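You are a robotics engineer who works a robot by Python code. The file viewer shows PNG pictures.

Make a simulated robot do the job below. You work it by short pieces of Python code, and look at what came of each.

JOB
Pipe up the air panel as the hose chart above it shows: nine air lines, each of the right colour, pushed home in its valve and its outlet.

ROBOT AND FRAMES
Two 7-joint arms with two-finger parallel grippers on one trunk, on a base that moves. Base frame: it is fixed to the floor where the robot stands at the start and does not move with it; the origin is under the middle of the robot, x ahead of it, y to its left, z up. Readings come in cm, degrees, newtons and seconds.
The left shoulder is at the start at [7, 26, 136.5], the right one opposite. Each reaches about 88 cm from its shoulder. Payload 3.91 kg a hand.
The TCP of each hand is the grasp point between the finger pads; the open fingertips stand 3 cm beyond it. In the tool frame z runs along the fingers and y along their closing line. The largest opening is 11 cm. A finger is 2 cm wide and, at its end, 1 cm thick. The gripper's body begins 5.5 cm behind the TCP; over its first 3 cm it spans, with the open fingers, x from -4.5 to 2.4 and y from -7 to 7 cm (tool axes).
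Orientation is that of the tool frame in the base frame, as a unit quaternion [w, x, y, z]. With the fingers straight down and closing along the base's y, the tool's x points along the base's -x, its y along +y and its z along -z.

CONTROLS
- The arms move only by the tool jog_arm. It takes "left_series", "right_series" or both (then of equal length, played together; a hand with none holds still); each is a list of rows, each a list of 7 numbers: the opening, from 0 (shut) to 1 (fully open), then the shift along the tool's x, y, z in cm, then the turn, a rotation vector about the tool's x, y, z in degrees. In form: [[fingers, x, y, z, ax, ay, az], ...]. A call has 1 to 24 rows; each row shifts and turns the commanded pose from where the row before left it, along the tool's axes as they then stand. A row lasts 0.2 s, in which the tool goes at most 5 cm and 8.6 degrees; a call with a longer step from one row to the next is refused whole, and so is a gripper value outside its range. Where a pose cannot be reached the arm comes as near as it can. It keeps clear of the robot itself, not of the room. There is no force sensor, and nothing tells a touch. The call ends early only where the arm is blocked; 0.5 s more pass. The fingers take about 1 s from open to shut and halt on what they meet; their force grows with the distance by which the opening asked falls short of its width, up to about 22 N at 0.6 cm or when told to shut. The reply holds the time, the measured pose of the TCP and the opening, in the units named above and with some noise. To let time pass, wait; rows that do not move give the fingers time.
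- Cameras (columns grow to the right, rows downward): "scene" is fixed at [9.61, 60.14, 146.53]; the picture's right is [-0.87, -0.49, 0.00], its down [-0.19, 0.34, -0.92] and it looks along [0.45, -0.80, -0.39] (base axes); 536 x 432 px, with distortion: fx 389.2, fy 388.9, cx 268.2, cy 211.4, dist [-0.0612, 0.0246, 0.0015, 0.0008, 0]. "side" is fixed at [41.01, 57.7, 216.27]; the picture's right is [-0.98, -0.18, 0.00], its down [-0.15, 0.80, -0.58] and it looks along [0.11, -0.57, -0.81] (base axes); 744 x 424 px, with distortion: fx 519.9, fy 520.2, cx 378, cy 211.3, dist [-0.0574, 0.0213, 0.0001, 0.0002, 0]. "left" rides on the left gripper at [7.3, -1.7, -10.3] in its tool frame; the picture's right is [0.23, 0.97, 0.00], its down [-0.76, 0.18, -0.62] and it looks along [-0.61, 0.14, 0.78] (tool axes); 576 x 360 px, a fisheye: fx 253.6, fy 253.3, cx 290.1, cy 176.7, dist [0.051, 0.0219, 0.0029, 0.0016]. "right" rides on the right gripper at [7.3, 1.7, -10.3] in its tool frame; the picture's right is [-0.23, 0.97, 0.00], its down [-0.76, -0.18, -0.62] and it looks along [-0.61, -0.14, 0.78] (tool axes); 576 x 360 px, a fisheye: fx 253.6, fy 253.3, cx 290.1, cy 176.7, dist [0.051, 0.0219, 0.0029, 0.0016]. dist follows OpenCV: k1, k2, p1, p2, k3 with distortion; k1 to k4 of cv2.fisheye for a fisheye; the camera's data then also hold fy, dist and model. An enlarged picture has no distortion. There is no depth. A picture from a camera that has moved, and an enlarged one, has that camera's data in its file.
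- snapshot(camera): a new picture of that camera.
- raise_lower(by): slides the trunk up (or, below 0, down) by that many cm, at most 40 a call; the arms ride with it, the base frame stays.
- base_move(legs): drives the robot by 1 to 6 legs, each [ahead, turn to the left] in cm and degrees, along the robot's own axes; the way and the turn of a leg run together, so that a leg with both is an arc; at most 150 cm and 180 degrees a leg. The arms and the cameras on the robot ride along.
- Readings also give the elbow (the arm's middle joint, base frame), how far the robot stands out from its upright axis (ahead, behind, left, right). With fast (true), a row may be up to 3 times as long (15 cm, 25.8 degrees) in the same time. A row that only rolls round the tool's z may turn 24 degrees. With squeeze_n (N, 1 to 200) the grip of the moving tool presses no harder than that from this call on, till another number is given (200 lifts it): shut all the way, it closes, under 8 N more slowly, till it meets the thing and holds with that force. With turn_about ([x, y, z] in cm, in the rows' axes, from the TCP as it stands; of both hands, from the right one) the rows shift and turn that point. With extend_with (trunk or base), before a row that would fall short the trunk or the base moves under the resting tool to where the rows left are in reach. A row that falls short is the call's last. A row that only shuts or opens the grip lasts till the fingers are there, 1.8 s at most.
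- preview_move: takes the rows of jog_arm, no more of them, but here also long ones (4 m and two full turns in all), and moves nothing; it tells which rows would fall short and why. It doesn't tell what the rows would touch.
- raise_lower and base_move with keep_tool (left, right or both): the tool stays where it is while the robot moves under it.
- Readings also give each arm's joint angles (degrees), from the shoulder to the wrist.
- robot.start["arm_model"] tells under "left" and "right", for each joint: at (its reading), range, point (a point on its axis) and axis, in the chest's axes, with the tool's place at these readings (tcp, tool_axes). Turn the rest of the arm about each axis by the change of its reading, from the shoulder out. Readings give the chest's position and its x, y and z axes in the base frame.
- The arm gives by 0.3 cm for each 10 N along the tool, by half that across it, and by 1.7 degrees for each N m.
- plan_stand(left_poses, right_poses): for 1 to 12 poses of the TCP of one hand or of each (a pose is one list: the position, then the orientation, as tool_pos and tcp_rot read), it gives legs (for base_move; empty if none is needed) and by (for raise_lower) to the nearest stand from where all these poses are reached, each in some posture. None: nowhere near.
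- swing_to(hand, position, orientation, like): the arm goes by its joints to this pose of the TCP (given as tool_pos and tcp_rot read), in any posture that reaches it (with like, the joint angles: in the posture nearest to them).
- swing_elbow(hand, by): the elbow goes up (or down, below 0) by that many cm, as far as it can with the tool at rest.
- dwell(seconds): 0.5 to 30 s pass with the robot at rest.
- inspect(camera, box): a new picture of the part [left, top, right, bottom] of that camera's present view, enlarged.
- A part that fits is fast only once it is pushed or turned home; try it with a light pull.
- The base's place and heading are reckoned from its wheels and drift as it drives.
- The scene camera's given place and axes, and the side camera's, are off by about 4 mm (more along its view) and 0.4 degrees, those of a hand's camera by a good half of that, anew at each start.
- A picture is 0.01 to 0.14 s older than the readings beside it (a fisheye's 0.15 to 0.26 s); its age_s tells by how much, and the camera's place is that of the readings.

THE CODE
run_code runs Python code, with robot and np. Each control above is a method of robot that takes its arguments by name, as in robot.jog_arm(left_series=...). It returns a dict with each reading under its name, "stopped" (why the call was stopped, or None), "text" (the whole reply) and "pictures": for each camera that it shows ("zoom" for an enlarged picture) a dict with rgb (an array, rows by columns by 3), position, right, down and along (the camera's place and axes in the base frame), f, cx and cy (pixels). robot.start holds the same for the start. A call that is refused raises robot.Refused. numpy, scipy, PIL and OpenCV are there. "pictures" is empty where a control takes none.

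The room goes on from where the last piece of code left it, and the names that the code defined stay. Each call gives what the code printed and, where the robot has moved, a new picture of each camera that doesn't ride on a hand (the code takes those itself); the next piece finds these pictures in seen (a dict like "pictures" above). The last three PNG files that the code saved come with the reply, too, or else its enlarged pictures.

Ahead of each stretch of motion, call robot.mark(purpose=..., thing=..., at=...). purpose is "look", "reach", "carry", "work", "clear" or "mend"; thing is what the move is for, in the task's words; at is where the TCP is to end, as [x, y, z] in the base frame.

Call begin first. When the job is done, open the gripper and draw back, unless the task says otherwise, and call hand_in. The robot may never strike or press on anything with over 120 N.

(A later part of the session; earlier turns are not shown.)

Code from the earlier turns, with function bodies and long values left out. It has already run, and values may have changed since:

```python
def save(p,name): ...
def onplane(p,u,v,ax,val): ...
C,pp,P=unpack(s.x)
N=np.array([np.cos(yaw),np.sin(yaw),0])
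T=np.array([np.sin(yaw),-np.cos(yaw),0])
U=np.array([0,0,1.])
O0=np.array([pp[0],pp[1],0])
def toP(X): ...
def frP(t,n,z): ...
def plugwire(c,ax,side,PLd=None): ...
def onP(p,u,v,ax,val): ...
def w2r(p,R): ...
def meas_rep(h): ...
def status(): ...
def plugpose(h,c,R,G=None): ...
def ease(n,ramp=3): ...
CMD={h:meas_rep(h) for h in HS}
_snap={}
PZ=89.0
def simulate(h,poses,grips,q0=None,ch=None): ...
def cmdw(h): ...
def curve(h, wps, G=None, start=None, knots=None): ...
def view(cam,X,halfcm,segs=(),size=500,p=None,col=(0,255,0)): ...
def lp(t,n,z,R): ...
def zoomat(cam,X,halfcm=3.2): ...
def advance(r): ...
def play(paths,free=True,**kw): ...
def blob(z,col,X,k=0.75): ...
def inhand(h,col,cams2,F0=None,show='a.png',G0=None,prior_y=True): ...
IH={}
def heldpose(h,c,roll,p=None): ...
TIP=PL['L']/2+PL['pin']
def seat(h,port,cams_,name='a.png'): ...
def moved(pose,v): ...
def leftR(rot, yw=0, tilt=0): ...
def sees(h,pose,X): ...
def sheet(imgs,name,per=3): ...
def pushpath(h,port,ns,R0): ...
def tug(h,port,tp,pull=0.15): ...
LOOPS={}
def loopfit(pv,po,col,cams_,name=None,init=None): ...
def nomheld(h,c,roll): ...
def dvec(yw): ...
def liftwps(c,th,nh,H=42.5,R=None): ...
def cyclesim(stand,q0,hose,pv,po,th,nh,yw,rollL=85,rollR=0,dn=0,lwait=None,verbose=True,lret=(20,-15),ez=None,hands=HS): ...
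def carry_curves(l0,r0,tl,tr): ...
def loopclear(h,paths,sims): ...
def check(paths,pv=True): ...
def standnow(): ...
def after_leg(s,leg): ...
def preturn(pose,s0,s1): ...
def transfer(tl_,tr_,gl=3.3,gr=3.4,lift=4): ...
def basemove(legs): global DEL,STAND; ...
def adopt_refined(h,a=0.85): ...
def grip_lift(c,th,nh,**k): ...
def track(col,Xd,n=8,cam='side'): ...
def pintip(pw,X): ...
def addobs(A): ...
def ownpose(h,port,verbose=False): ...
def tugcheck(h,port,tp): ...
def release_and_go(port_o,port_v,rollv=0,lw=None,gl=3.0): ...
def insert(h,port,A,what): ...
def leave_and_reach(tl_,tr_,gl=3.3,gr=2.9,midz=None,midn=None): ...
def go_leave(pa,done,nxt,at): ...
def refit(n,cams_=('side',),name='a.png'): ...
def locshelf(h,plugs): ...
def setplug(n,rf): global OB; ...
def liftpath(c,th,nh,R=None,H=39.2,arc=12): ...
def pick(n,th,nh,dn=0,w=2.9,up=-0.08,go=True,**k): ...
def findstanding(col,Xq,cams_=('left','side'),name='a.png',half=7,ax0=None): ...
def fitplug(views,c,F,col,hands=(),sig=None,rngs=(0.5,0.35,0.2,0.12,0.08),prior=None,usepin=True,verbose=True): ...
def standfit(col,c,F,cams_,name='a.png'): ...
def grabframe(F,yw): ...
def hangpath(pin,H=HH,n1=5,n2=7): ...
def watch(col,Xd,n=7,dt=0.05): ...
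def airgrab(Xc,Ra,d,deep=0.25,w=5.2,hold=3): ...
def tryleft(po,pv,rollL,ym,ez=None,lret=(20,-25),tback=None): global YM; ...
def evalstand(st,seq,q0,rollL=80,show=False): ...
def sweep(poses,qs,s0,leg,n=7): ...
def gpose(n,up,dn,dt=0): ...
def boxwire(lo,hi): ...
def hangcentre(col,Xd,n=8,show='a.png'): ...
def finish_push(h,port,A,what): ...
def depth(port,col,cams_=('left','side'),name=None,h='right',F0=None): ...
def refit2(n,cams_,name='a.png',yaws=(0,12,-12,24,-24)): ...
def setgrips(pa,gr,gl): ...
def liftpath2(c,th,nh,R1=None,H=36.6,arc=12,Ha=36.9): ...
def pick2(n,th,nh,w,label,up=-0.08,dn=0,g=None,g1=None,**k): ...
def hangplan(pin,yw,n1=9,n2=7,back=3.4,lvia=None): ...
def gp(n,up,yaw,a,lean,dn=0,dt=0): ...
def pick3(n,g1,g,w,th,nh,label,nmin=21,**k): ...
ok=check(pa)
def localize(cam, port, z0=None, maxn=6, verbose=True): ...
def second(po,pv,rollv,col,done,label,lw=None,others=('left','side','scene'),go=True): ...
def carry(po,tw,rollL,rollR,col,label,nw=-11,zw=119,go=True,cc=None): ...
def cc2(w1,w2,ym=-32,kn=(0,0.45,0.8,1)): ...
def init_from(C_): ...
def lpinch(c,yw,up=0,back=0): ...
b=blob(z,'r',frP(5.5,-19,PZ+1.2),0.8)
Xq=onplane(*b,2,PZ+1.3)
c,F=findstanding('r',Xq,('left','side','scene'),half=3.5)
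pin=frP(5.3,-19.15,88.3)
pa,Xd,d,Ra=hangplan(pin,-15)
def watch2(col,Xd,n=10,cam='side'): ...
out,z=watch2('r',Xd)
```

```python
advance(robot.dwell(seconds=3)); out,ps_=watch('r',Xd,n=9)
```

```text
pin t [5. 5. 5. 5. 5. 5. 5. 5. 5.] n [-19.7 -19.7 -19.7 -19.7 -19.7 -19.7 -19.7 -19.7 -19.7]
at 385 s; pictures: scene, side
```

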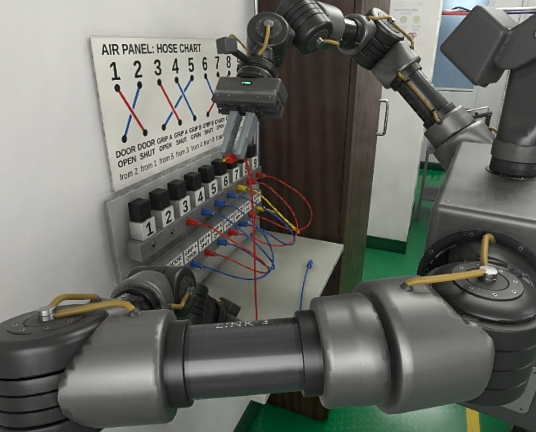

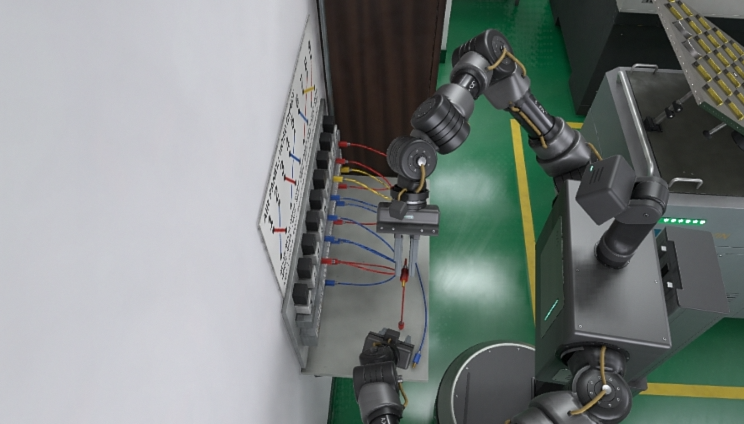

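```python
_snap.clear(); c,F=findstanding('r',frP(5.0,-19.65,91.5),('left','side'),half=3.2,ax0=-U,name='c.png'); print(toP(c)-toP(Xd),toP(O0+F[:,0]))
if np.linalg.norm(c-Xd)<1.2 and F[2,0]<-0.995:
    adopt_refined('left')
    airgrab(c+0.05*U,Ra,d,deep=0.2,hold=1); status()
    IH['left']=inhand('left','r',[]); IH['right']=inhand('right','r',['scene','side'],show='b.png')
    for rl,ym in[(85,-45),(80,-38),(75,-38),(70,-30)]: tryleft('o2','v1',rl,ym,lret=(20,-32))
    YM=-38; A=carry('o2',0.5,80,0,'r','red air line to DOOR SHUT',nw=-10,zw=118,go=False)
```

```text
blob [  5.07 -19.71  91.32] [0.1 0.1]
standing [  5.56 -19.71  91.32] axis [-0.027 -0.009 -1.   ] corner dir [ 0.03  1.   -0.01] score 137 tip z 88.82 [[-0.0, 0.0], [-0.01, 0.05]]
[ 0.261 -0.558 -0.22 ] [-0.027 -0.009 -1.   ]
left tcpP [  4.373 -19.336  93.31 ] w 1.34 off [ 0.015 -0.002 -0.038] [ 0.02 -0.03 -0.08] q [  89.   34. -108.  115.  -34.    6.   70.] el [ 40.  45. 120.]
right tcpP [  0.77  -18.979 132.8  ] w 1.39 off [0.098 0.038 0.065] [ 0.14  0.09 -0.02] q [134.  12. -97.  93. -35.  42. -69.] el [ 36. -31. 148.]
t 387.4 chest [0.99, -0.8, 121.94] [0.85, -0.83, 0.9]
fit n [39] med 0.1 sd [0.012 0.112 0.04 ] [2.3 1.3 0.4] shifts [[-0.0, 0.0]] dil [[-0.009, -0.01]]
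left in tool [ 0.382 -0.008  2.271] axis [ 0.688 -0.007  0.726] a 46.5 yaw -0.4 roll 14.0
fit n [49, 52, 48] med 0.18 sd [0.009 0.013 0.045] [1.1 0.2 0.2] shifts [[0.0, -0.0], [0.11, 0.05], [0.12, -0.03]] dil [[0.0, -0.01], [-0.008, -0.01], [-0.013, -0.019]]
right in tool [-0.211  0.013  3.039] axis [0.798 0.045 0.601] a 37.0 yaw 2.6 roll 3.0
85 -45 None e0.0 m24 j6 33 pre [ 58.  37. -98. 115.  36. -33. -44.] [ 34.  46. 104.] end [  77.   70. -103.  115.   -1.   21.   -9.] {}
80 -38 None e0.0 m22 j6 37 pre [ 60.  38. -98. 117.  32. -37. -44.] [ 35.  46. 106.] end [  77.   70. -103.  115.   -1.   21.   -9.] {}
75 -38 None e0.0 m22 j6 41 pre [  64.   38. -100.  118.   28.  -41.  -43.] [ 36.  46. 107.] end [  77.   70. -104.  115.   -0.   21.   -9.] {}
70 -30 None e0.0 m19 j6 45 pre [  66.   38. -100.  119.   22.  -45.  -42.] [ 36.  46. 109.] end [  76.   70. -103.  115.   -1.   21.   -9.] {}
rows 21
left err 0.00 margin 22 q_end [ 60.  38. -98. 117.  32. -37. -44.] el [ 35.  46. 106.] {'Hshelf': (2.48, 0), 'Hlowrail': (3.33, 20)}
right err 0.00 margin 10 q_end [ 137.  -13. -106.   94.  -66.    8.   10.] el [ 33. -15. 148.] {}
arm-arm 11.4 at 20
preview: every row is in reach
(array([342.,  87.]), False, 36)
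ends apart max 36.8
at 387 s; pictures: scene, side, c.png, a.png, b.png
```

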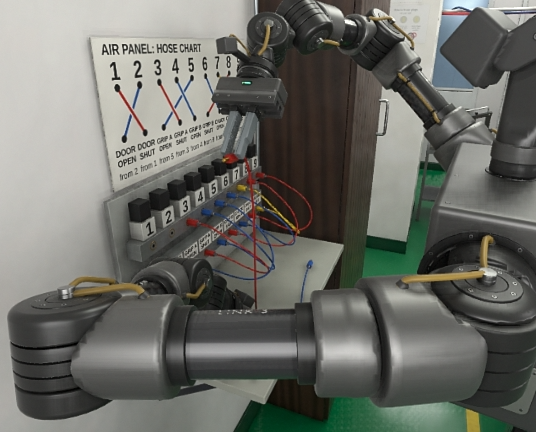

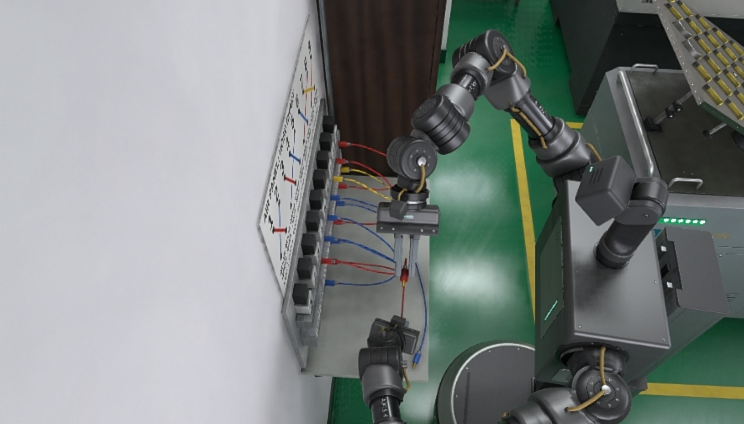

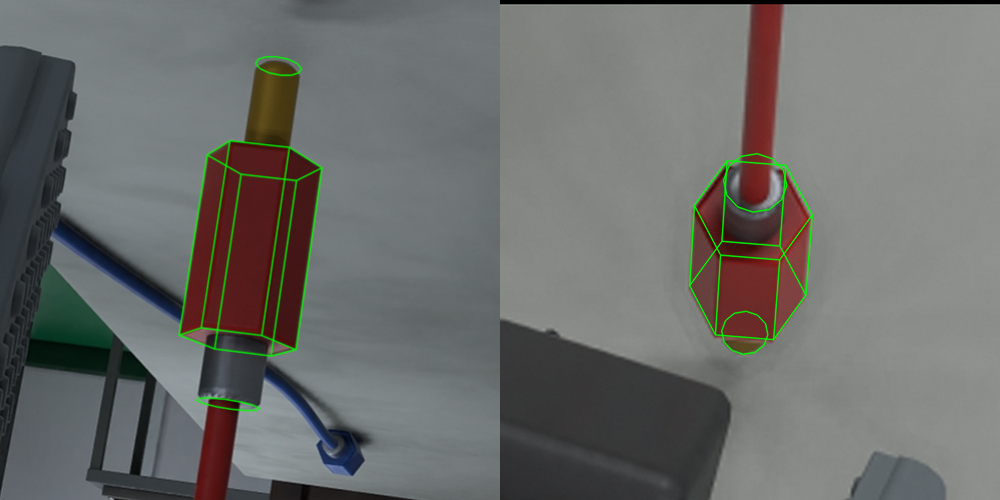

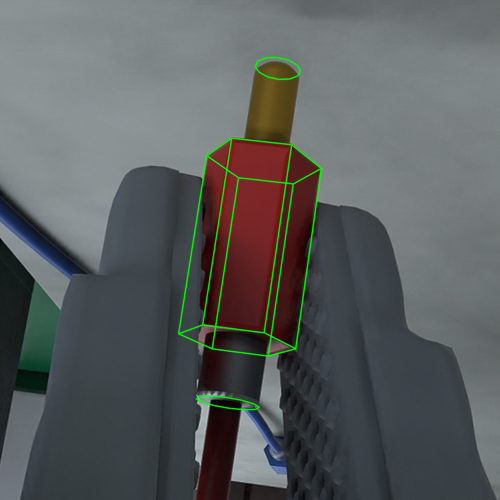

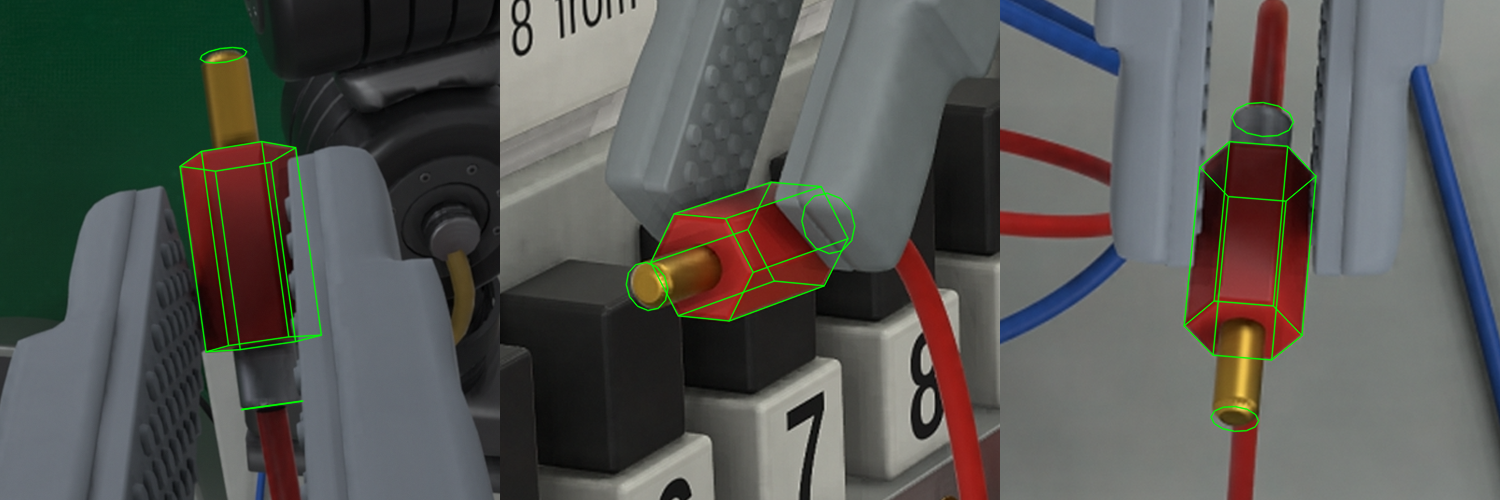

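```python
for rr in(0,-10,-20,-30):
    tr=heldpose('right',frP(1.0,-10,118),rr); f=carry_curves(cmdw('left'),cmdw('right'),heldpose('left',P['o2']-4.3*N,80),tr)['right']
    ps_=[f(s) for s in ease(16,4)]; f2=curve('right',[heldpose('right',P['v1']-4.3*N,rr),heldpose('right',P['v1']-0.4*N,rr)],start=tr); ps_+=[f2(s) for s in np.linspace(0,1,8)]
    s=simulate('right',ps_,[0]*len(ps_)); print(rr,'e%.2f'%max(o['e'] for o in s),[round(o['m']) for o in s[::3]],s[15]['q'].round(),s[-1]['q'].round(),s[-1]['el'].round(),sees('right',tr,P['o2']-1.5*N))
print([j['range'] for j in robot.start['arm_model']['right']['joints']] if 'joints' in robot.start['arm_model']['right'] else robot.start['arm_model']['right'].keys())
```

```text
0 e0.00 [35, 34, 30, 23, 15, 11, 9, 7] [ 137.  -12. -106.   95.  -66.    8.   10.] [ 124.  -18. -116.   75.  -59.    3.   -2.] [ 38. -12. 140.] (array([338.,  87.]), False, 36)
-10 e0.00 [35, 35, 33, 28, 21, 18, 15, 14] [ 134.   -5. -104.  100.  -62.    1.   15.] [ 122.  -11. -114.   82.  -54.   -2.    2.] [ 40. -17. 140.] (array([363.,  81.]), False, 35)
-20 e0.00 [35, 37, 35, 32, 26, 24, 22, 20] [ 130.    1. -101.  106.  -58.   -5.   19.] [ 118.   -4. -110.   88.  -49.   -8.    3.] [ 42. -21. 139.] (array([387.,  74.]), False, 34)
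-30 e0.00 [35, 38, 33, 31, 32, 29, 28, 27] [126.   6. -99. 110. -53. -12.  21.] [ 113.    3. -107.   92.  -43.  -14.    3.] [ 43. -25. 136.] (array([412.,  66.]), False, 33)
dict_keys(['at', 'range', 'point', 'axis', 'slides', 'tcp', 'tool_axes'])
at 387 s; pictures: none, as the robot has not moved
```

```python
A=carry('o2',1.0,80,-15,'r','red air line to DOOR SHUT',nw=-10,zw=118)
```

```text
rows 21
left err 0.00 margin 22 q_end [ 60.  38. -98. 117.  32. -37. -44.] el [ 35.  46. 106.] {'Hshelf': (2.48, 0), 'Hlowrail': (3.33, 20)}
right err 0.00 margin 21 q_end [ 132.   -2. -102.  103.  -60.   -2.   17.] el [ 36. -22. 147.] {}
arm-arm 11.6 at 20
preview: every row is in reach
(array([375.,  78.]), False, 35)
ends apart max 36.8
left tcpP [ 4.852 -6.074 99.2  ] w 1.33 off [-0.044  0.11  -0.075] [-0.05 -0.    0.02] q [ 60.  38. -99. 116.  32. -37. -44.] el [ 35.  46. 106.]
right tcpP [  1.907 -11.693 120.45 ] w 1.39 off [ 0.131 -0.024 -0.004] [-0.05 -0.12  0.31] q [ 133.   -2. -103.  104.  -59.   -2.   17.] el [ 37. -22. 147.]
t 392.6 chest [1.04, -0.8, 122.18] [0.85, -0.83, 0.9]
left ['o2', 'v1'] corr [ 0.09  0.07  0.05  0.01 -0.01  0.06] res 0.5 
right ['o2', 'o1', 'v2', 'v1'] corr [ 0.13 -0.02  0.02  0.04 -0.03 -0.01] res 0.7 
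side [] corr [0. 0. 0. 0. 0. 0.] res None 
fit n [39, 43, 51] med 0.1 sd [0.007 0.013 0.011] [1.2 0.3 0.3] shifts [[0.0, -0.0], [0.01, 0.0], [0.04, 0.06]] dil [[-0.009, -0.008], [-0.006, -0.015], [-0.01, -0.017]]
tip off (t,n,z) [-0.021 -1.597  0.017] axis deg (t,z) [ 0.57 -0.34] tool-cmd [-0.02  0.17  0.06] G [ 0.373 -0.018  2.286]
at 393 s; pictures: scene, side, a.png, b.png
```

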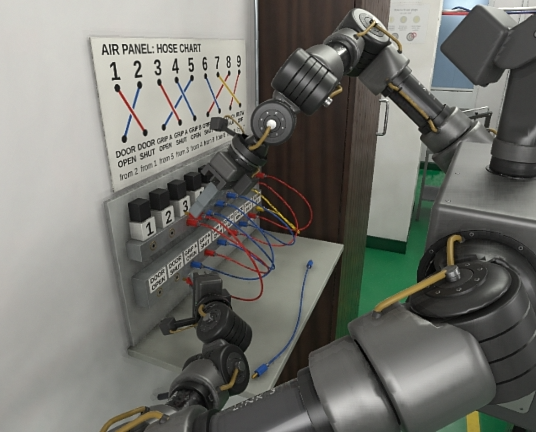

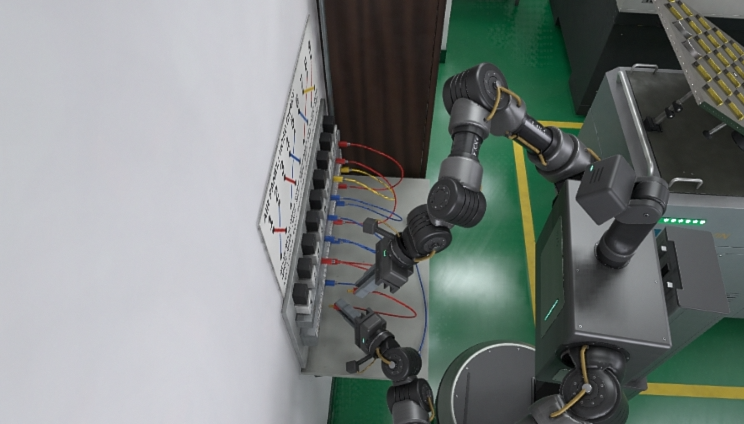

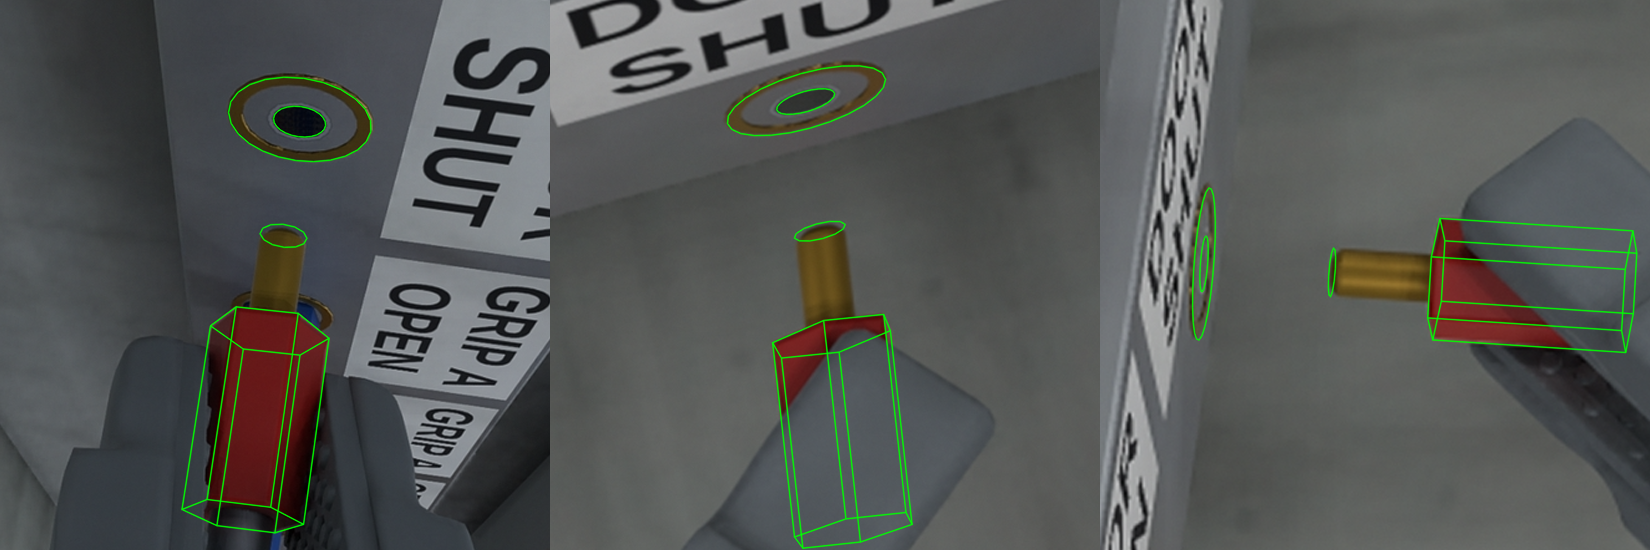

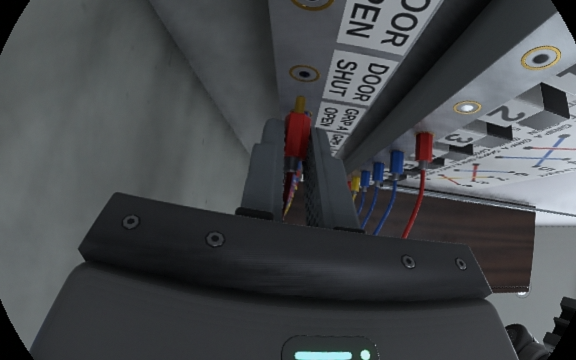

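```python
addobs(A); tp=insert('left','o2',A,'push the red plug into DOOR SHUT')
```

```text
at mouth [-0.016 -0.538 -0.053] ['o1', 'o2', 'v1']
left ['o1'] corr [ 0.04 -0.01 -0.01  0.    0.    0.  ] res 0.0 
tool-cmd [-0.2  -0.85  0.02] rot [ 0.11  0.1  -0.43] plug centre by hand [-0.05 -1.21 -0.01]
at 396 s; pictures: scene, side, a.png
```

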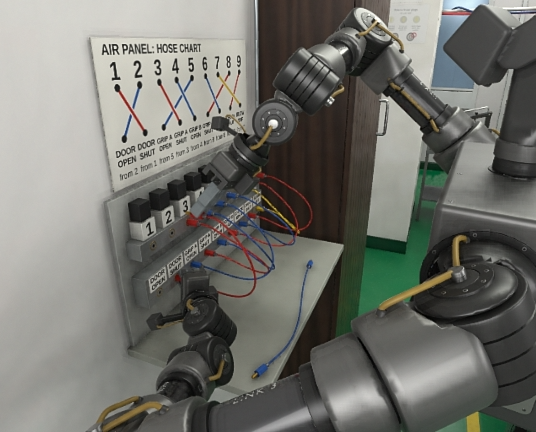

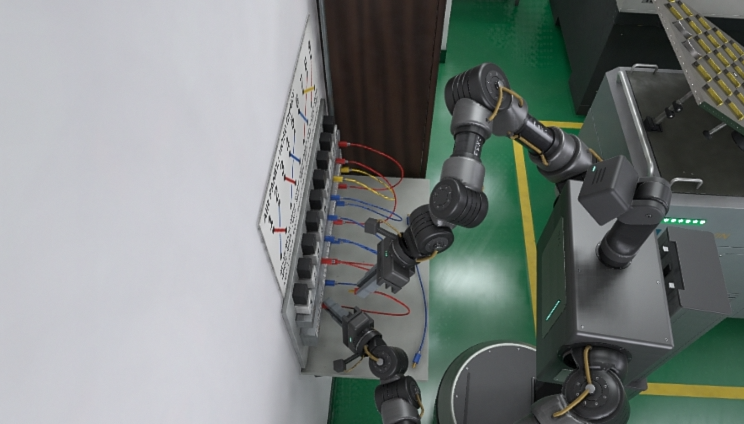

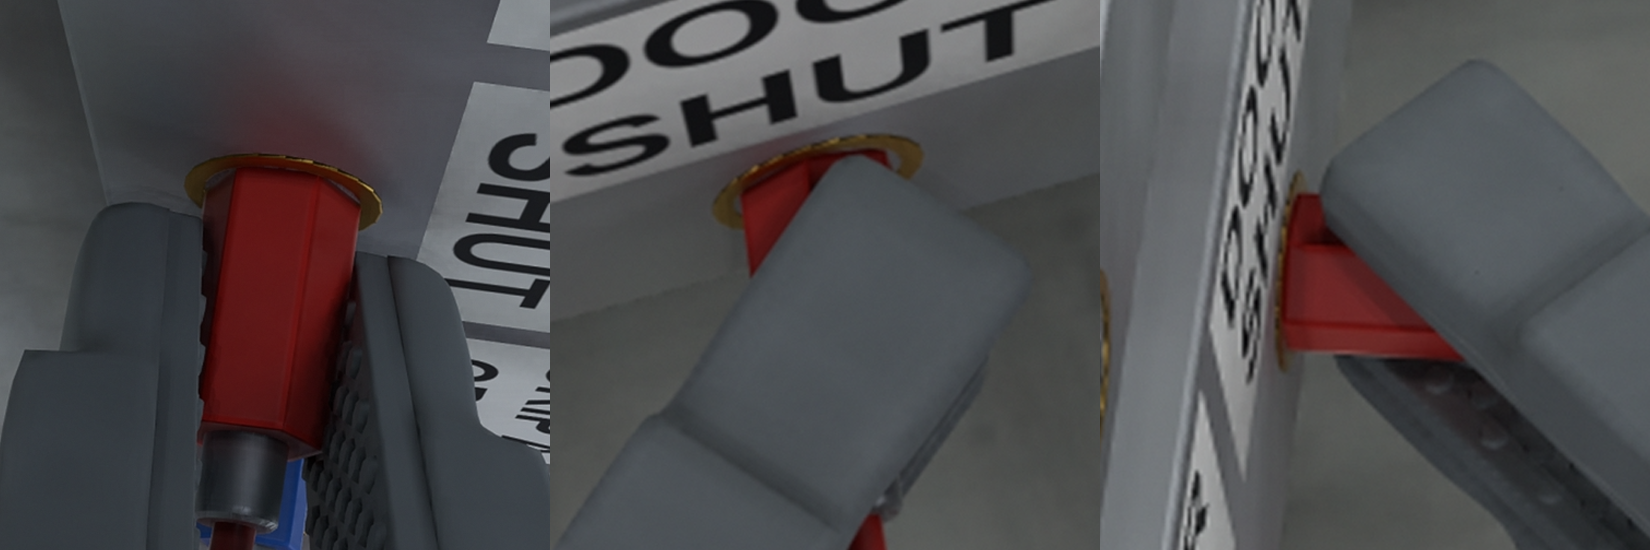

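```python
ok=tugcheck('left','o2',tp); save(view('side',P['o2']-1.5*N,2.4,plugwire(P['o2']-1.18*N,N,T)),'c.png')
if ok:
    A=second('o2','v1',-15,'r','red plug in DOOR SHUT','red air line to valve 1',lw=lp(-11,-11.5,100,leftR(20,-25)))
```

```text
pull 0.06 cm; plug at -1.21 -> -1.29
Traceback (most recent call last):
  File "code197", line 1, in <module>
    ok=tugcheck('left','o2',tp); save(view('side',P['o2']-1.5*N,2.4,plugwire(P['o2']-1.18*N,N,T)),'c.png')
                                 ~~~~^^^^^^^^^^^^^^^^^^^^^^^^^^^^^^^^^^^^^^^^^^^^^^^^^^^^^^^^^^^^^^^^^^^^^
  File "code1", line 7, in save
    def save(p,name): Image.fromarray(np.asarray(p['rgb']).astype(np.uint8)).save(name)
                                                 ~^^^^^^^
IndexError: only integers, slices (`:`), ellipsis (`...`), numpy.newaxis (`None`) and integer or boolean arrays are valid indices
at 397 s; pictures: scene, side, 1944_zoom.png, 1945_zoom.png, 1947_zoom.png
```

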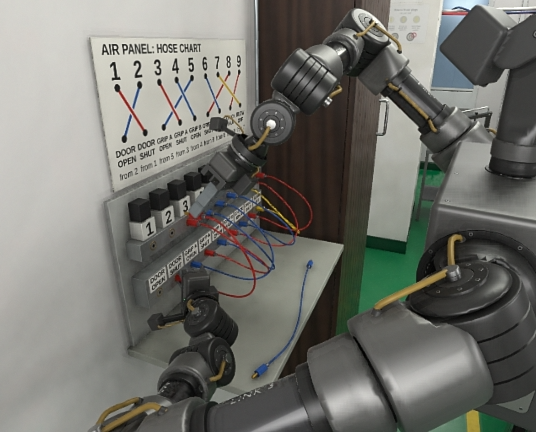

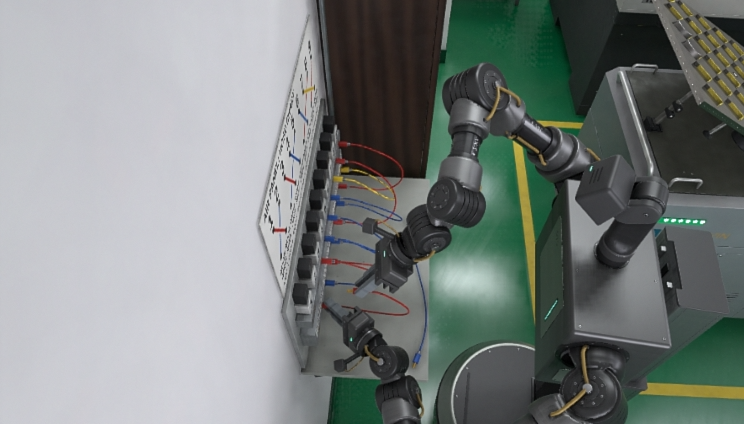

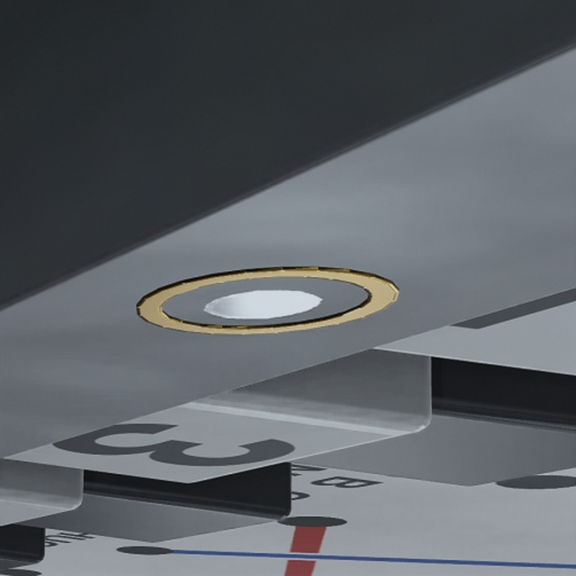

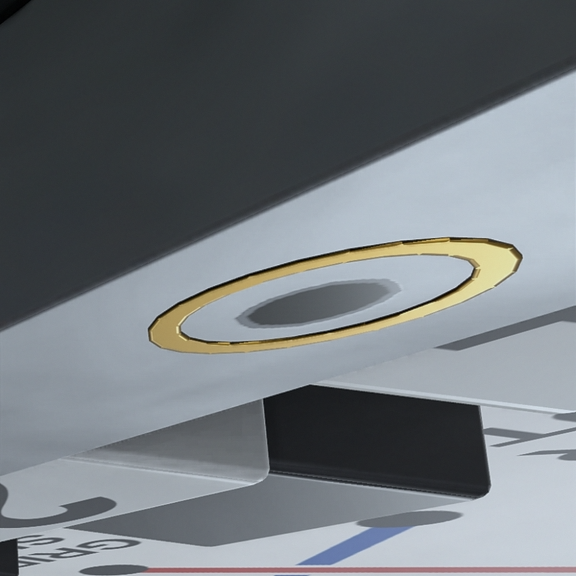

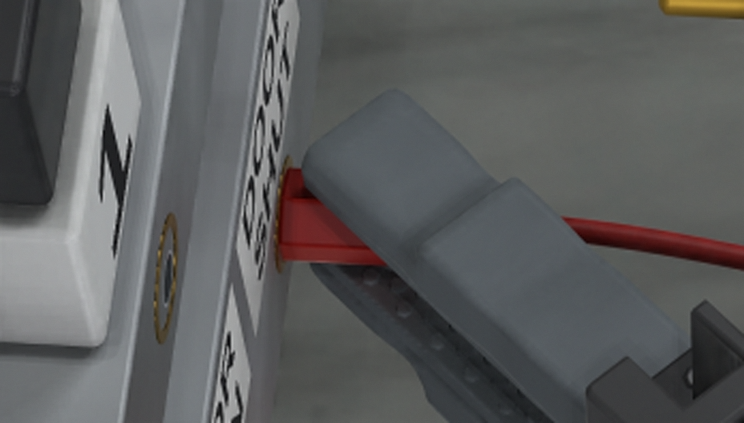

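```python
_snap.clear(); tp2=seat('left','o2',['left','right','side']); print((meas_rep('left')[0]-CMD['left'][0])@N)
```

```text
left ['o1'] corr [ 0.14  0.07  0.03 -0.01  0.02  0.01] res 0.2 
tool-cmd [-0.1   0.06 -0.02] rot [ 0.13 -0.14 -0.02] plug centre by hand [-0.12 -1.29 -0.01]
0.1170285166767442
at 397 s; pictures: a.png
```

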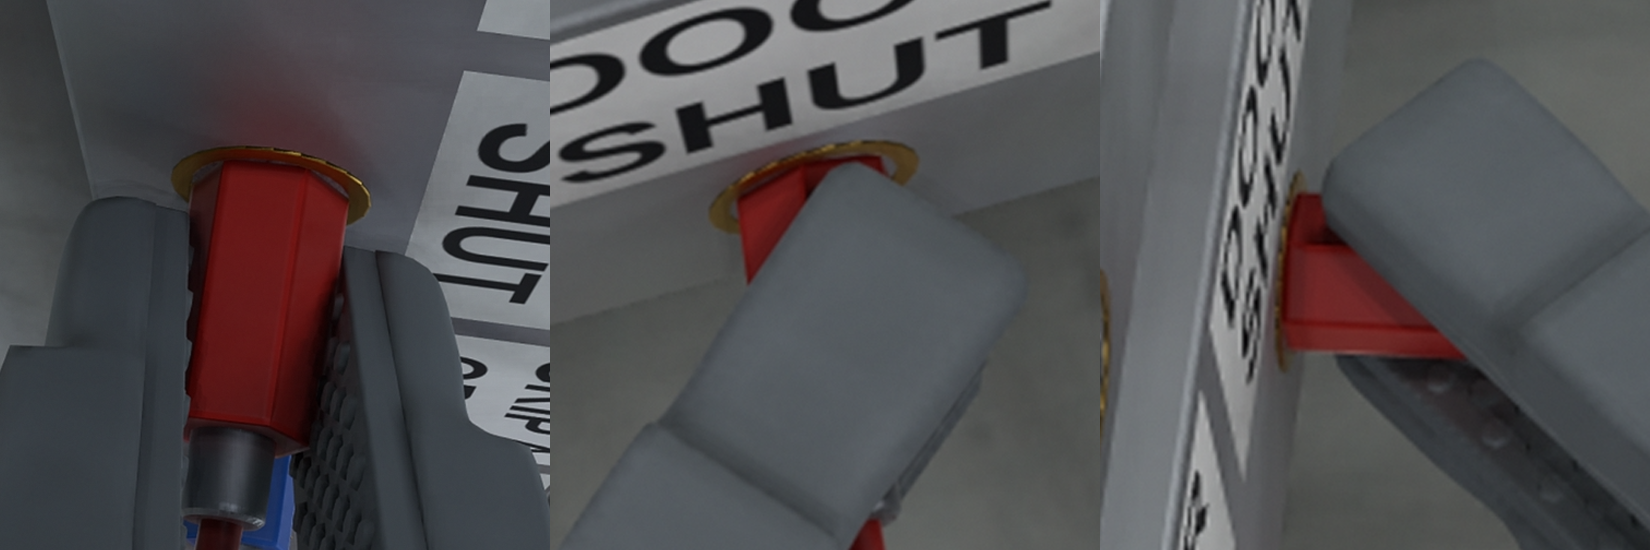

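```python
A=second('o2','v1',-15,'r','red plug in DOOR SHUT','red air line to valve 1',lw=lp(-11,-11.5,100,leftR(20,-25)))
```

```text
rows 17
left err 0.00 margin 23 q_end [  73.   72. -102.  121.    3.   10.   -9.] el [ 21.  61. 117.] {'Hshelf': (5.96, 0), 'Hlowrail': (0.39, 1), 'Hwall': (3.88, 0)}
right err 0.00 margin 17 q_end [ 122.   -6. -110.   95.  -53.   -9.   10.] el [ 40. -19. 141.] {'Huprail': (3.28, 16), 'Hvalves': (3.91, 16)}
arm-arm 8.5 at 10
preview: every row is in reach
(array([426.,  99.]), False, 29)
left tcpP [-13.313 -12.453 100.55 ] w 3.05 off [-0.13   0.084 -0.132] [-0.06 -0.12 -0.08] q [  72.   72. -102.  120.    3.   11.   -9.] el [ 21.  61. 117.]
right tcpP [  0.679  -6.16  112.42 ] w 1.39 off [-0.031 -0.141 -0.068] [ 0.01 -0.01 -0.31] q [ 121.   -6. -110.   95.  -54.  -10.   10.] el [ 41. -19. 141.]
t 402.6 chest [1.1, -0.68, 122.21] [0.85, -0.83, 0.9]
right ['v1', 'o1', 'v2'] corr [ 0.09  0.02  0.13 -0.02 -0.01  0.01] res 0.3 
left ['v1', 'v2', 'o1'] corr [-0.04 -0.02  0.01  0.01  0.02 -0.03] res 0.3 
side [] corr [0. 0. 0. 0. 0. 0.] res None 
scene ['v1', 'v2'] corr [-0.   -0.01 -0.    0.   -0.    0.  ] res 0.1 
fit n [47, 77, 39, 32] med 0.13 sd [0.005 0.007 0.01 ] [1.3 0.2 0.2] shifts [[0.0, -0.0], [0.0, -0.0], [0.04, 0.04], [-0.0, -0.0]] dil [[-0.009, -0.013], [-0.008, -0.013], [-0.003, -0.034], [-0.012, -0.016]]
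tip off (t,n,z) [ 0.118 -1.884 -0.111] axis deg (t,z) [-0.62  0.26] tool-cmd [ 0.15 -0.01 -0.14] G [-0.204  0.005  2.993]
at 403 s; pictures: scene, side, a.png, b.png
```

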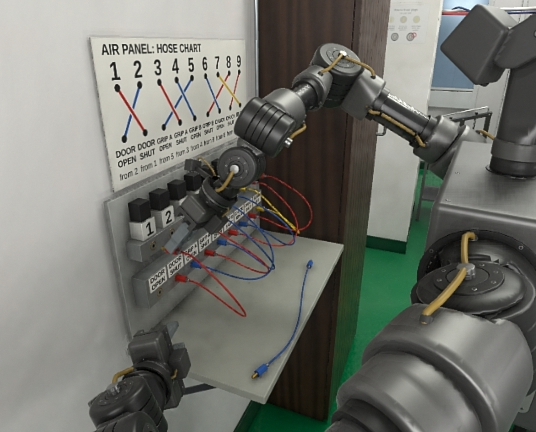

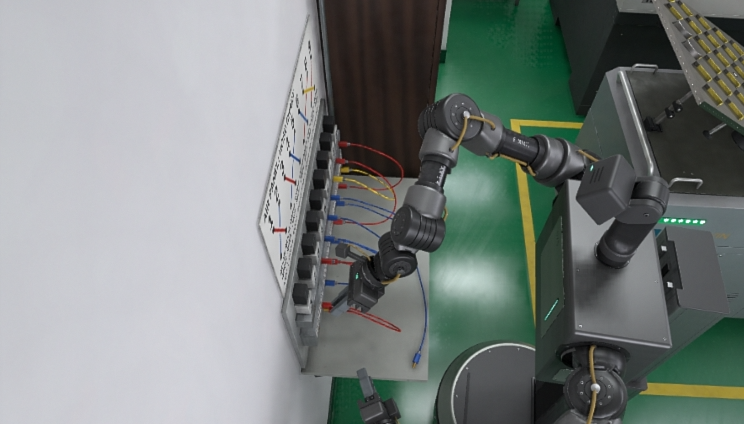

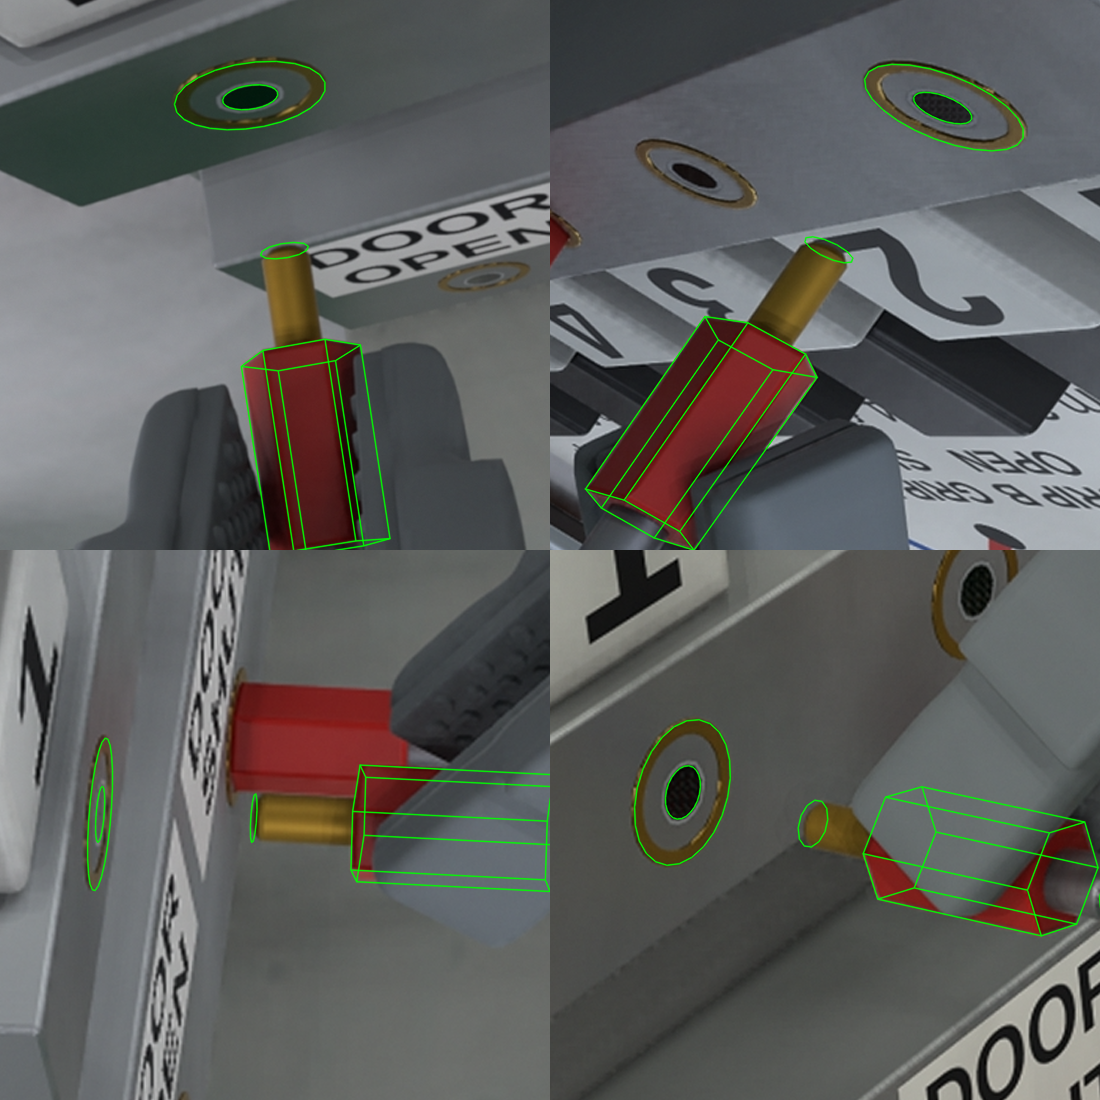

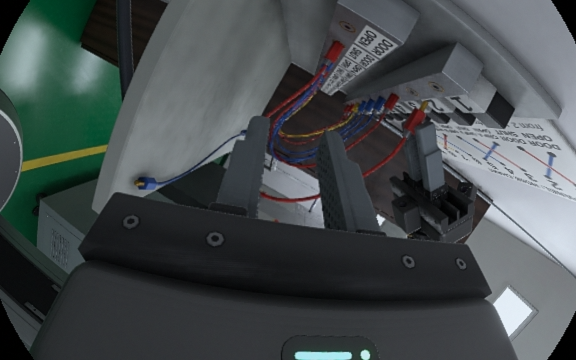

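```python
addobs(A); tp=insert('right','v1',A,'push the red plug into valve 1')
```

```text
at mouth [-0.086 -0.475 -0.004] ['v1', 'v2']
right ['v2'] corr [ 0.02 -0.01 -0.01  0.    0.01  0.  ] res 0.0 
tool-cmd [ 0.01 -0.78  0.01] rot [-0.35  0.82  0.35] plug centre by hand [-0.03 -1.17 -0.15]
at 406 s; pictures: scene, side, a.png
```

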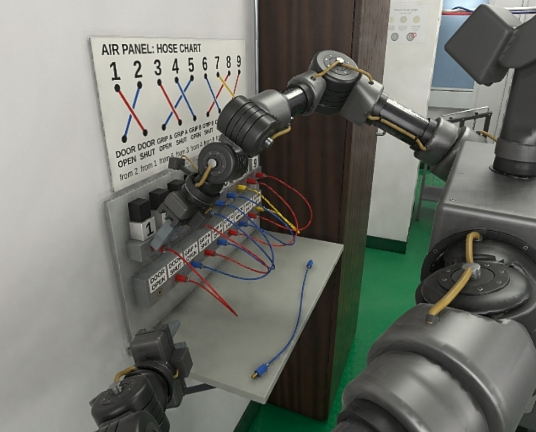

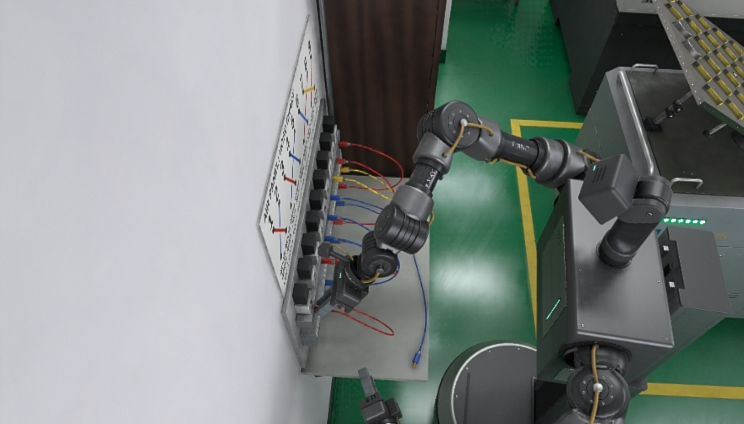

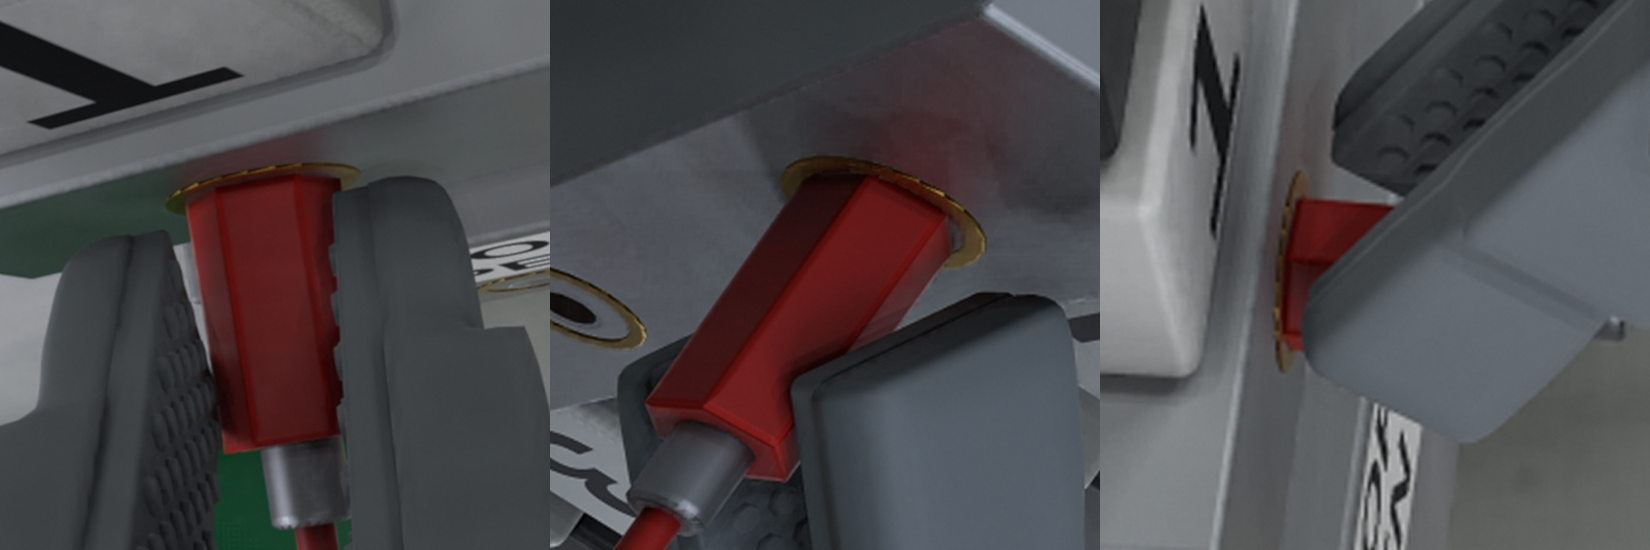

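```python
print(tugcheck('right','v1',tp)); _snap.clear(); tp2=seat('right','v1',['right','left','side'])
loopfit('v1','o2','r',['left','side','scene'],name='b.png',init=init_from(LOOPS['v4o5']+P['v1']-P['v4']))
rf=refit2('h7L',('side','scene','left'),None,yaws=(12,20,28)); setplug('h7L',rf)
sheet(rf[3]+[view('side',frP(8,-23,PZ),14,[]),view('scene',frP(20,-23,PZ),20,[])],'c.png',3)
```

```text
pull 0.12 cm; plug at -1.17 -> -1.16
True
right ['v2'] corr [ 0.1   0.02 -0.04 -0.    0.02  0.01] res 0.1 
tool-cmd [-0.03  0.12 -0.02] rot [ 0.01  0.16 -0.02] plug centre by hand [-0.03 -1.16 -0.  ]
v1o2 [[-0.0, -3.2, 110.1], [-0.7, -6.9, 109.3], [-1.7, -11.2, 107.0], [-1.9, -15.3, 103.6], [-1.2, -17.8, 100.7], [0.1, -17.5, 99.4], [2.2, -15.5, 98.5], [4.5, -12.7, 97.2], [6.2, -9.5, 96.9], [6.3, -6.1, 98.3]]
h7L moved [ 0.19 -0.81  0.  ] now [ -2.06 -23.98  88.74] yaw 18.6 score 234
at 407 s; pictures: scene, side, a.png, b.png, c.png
```

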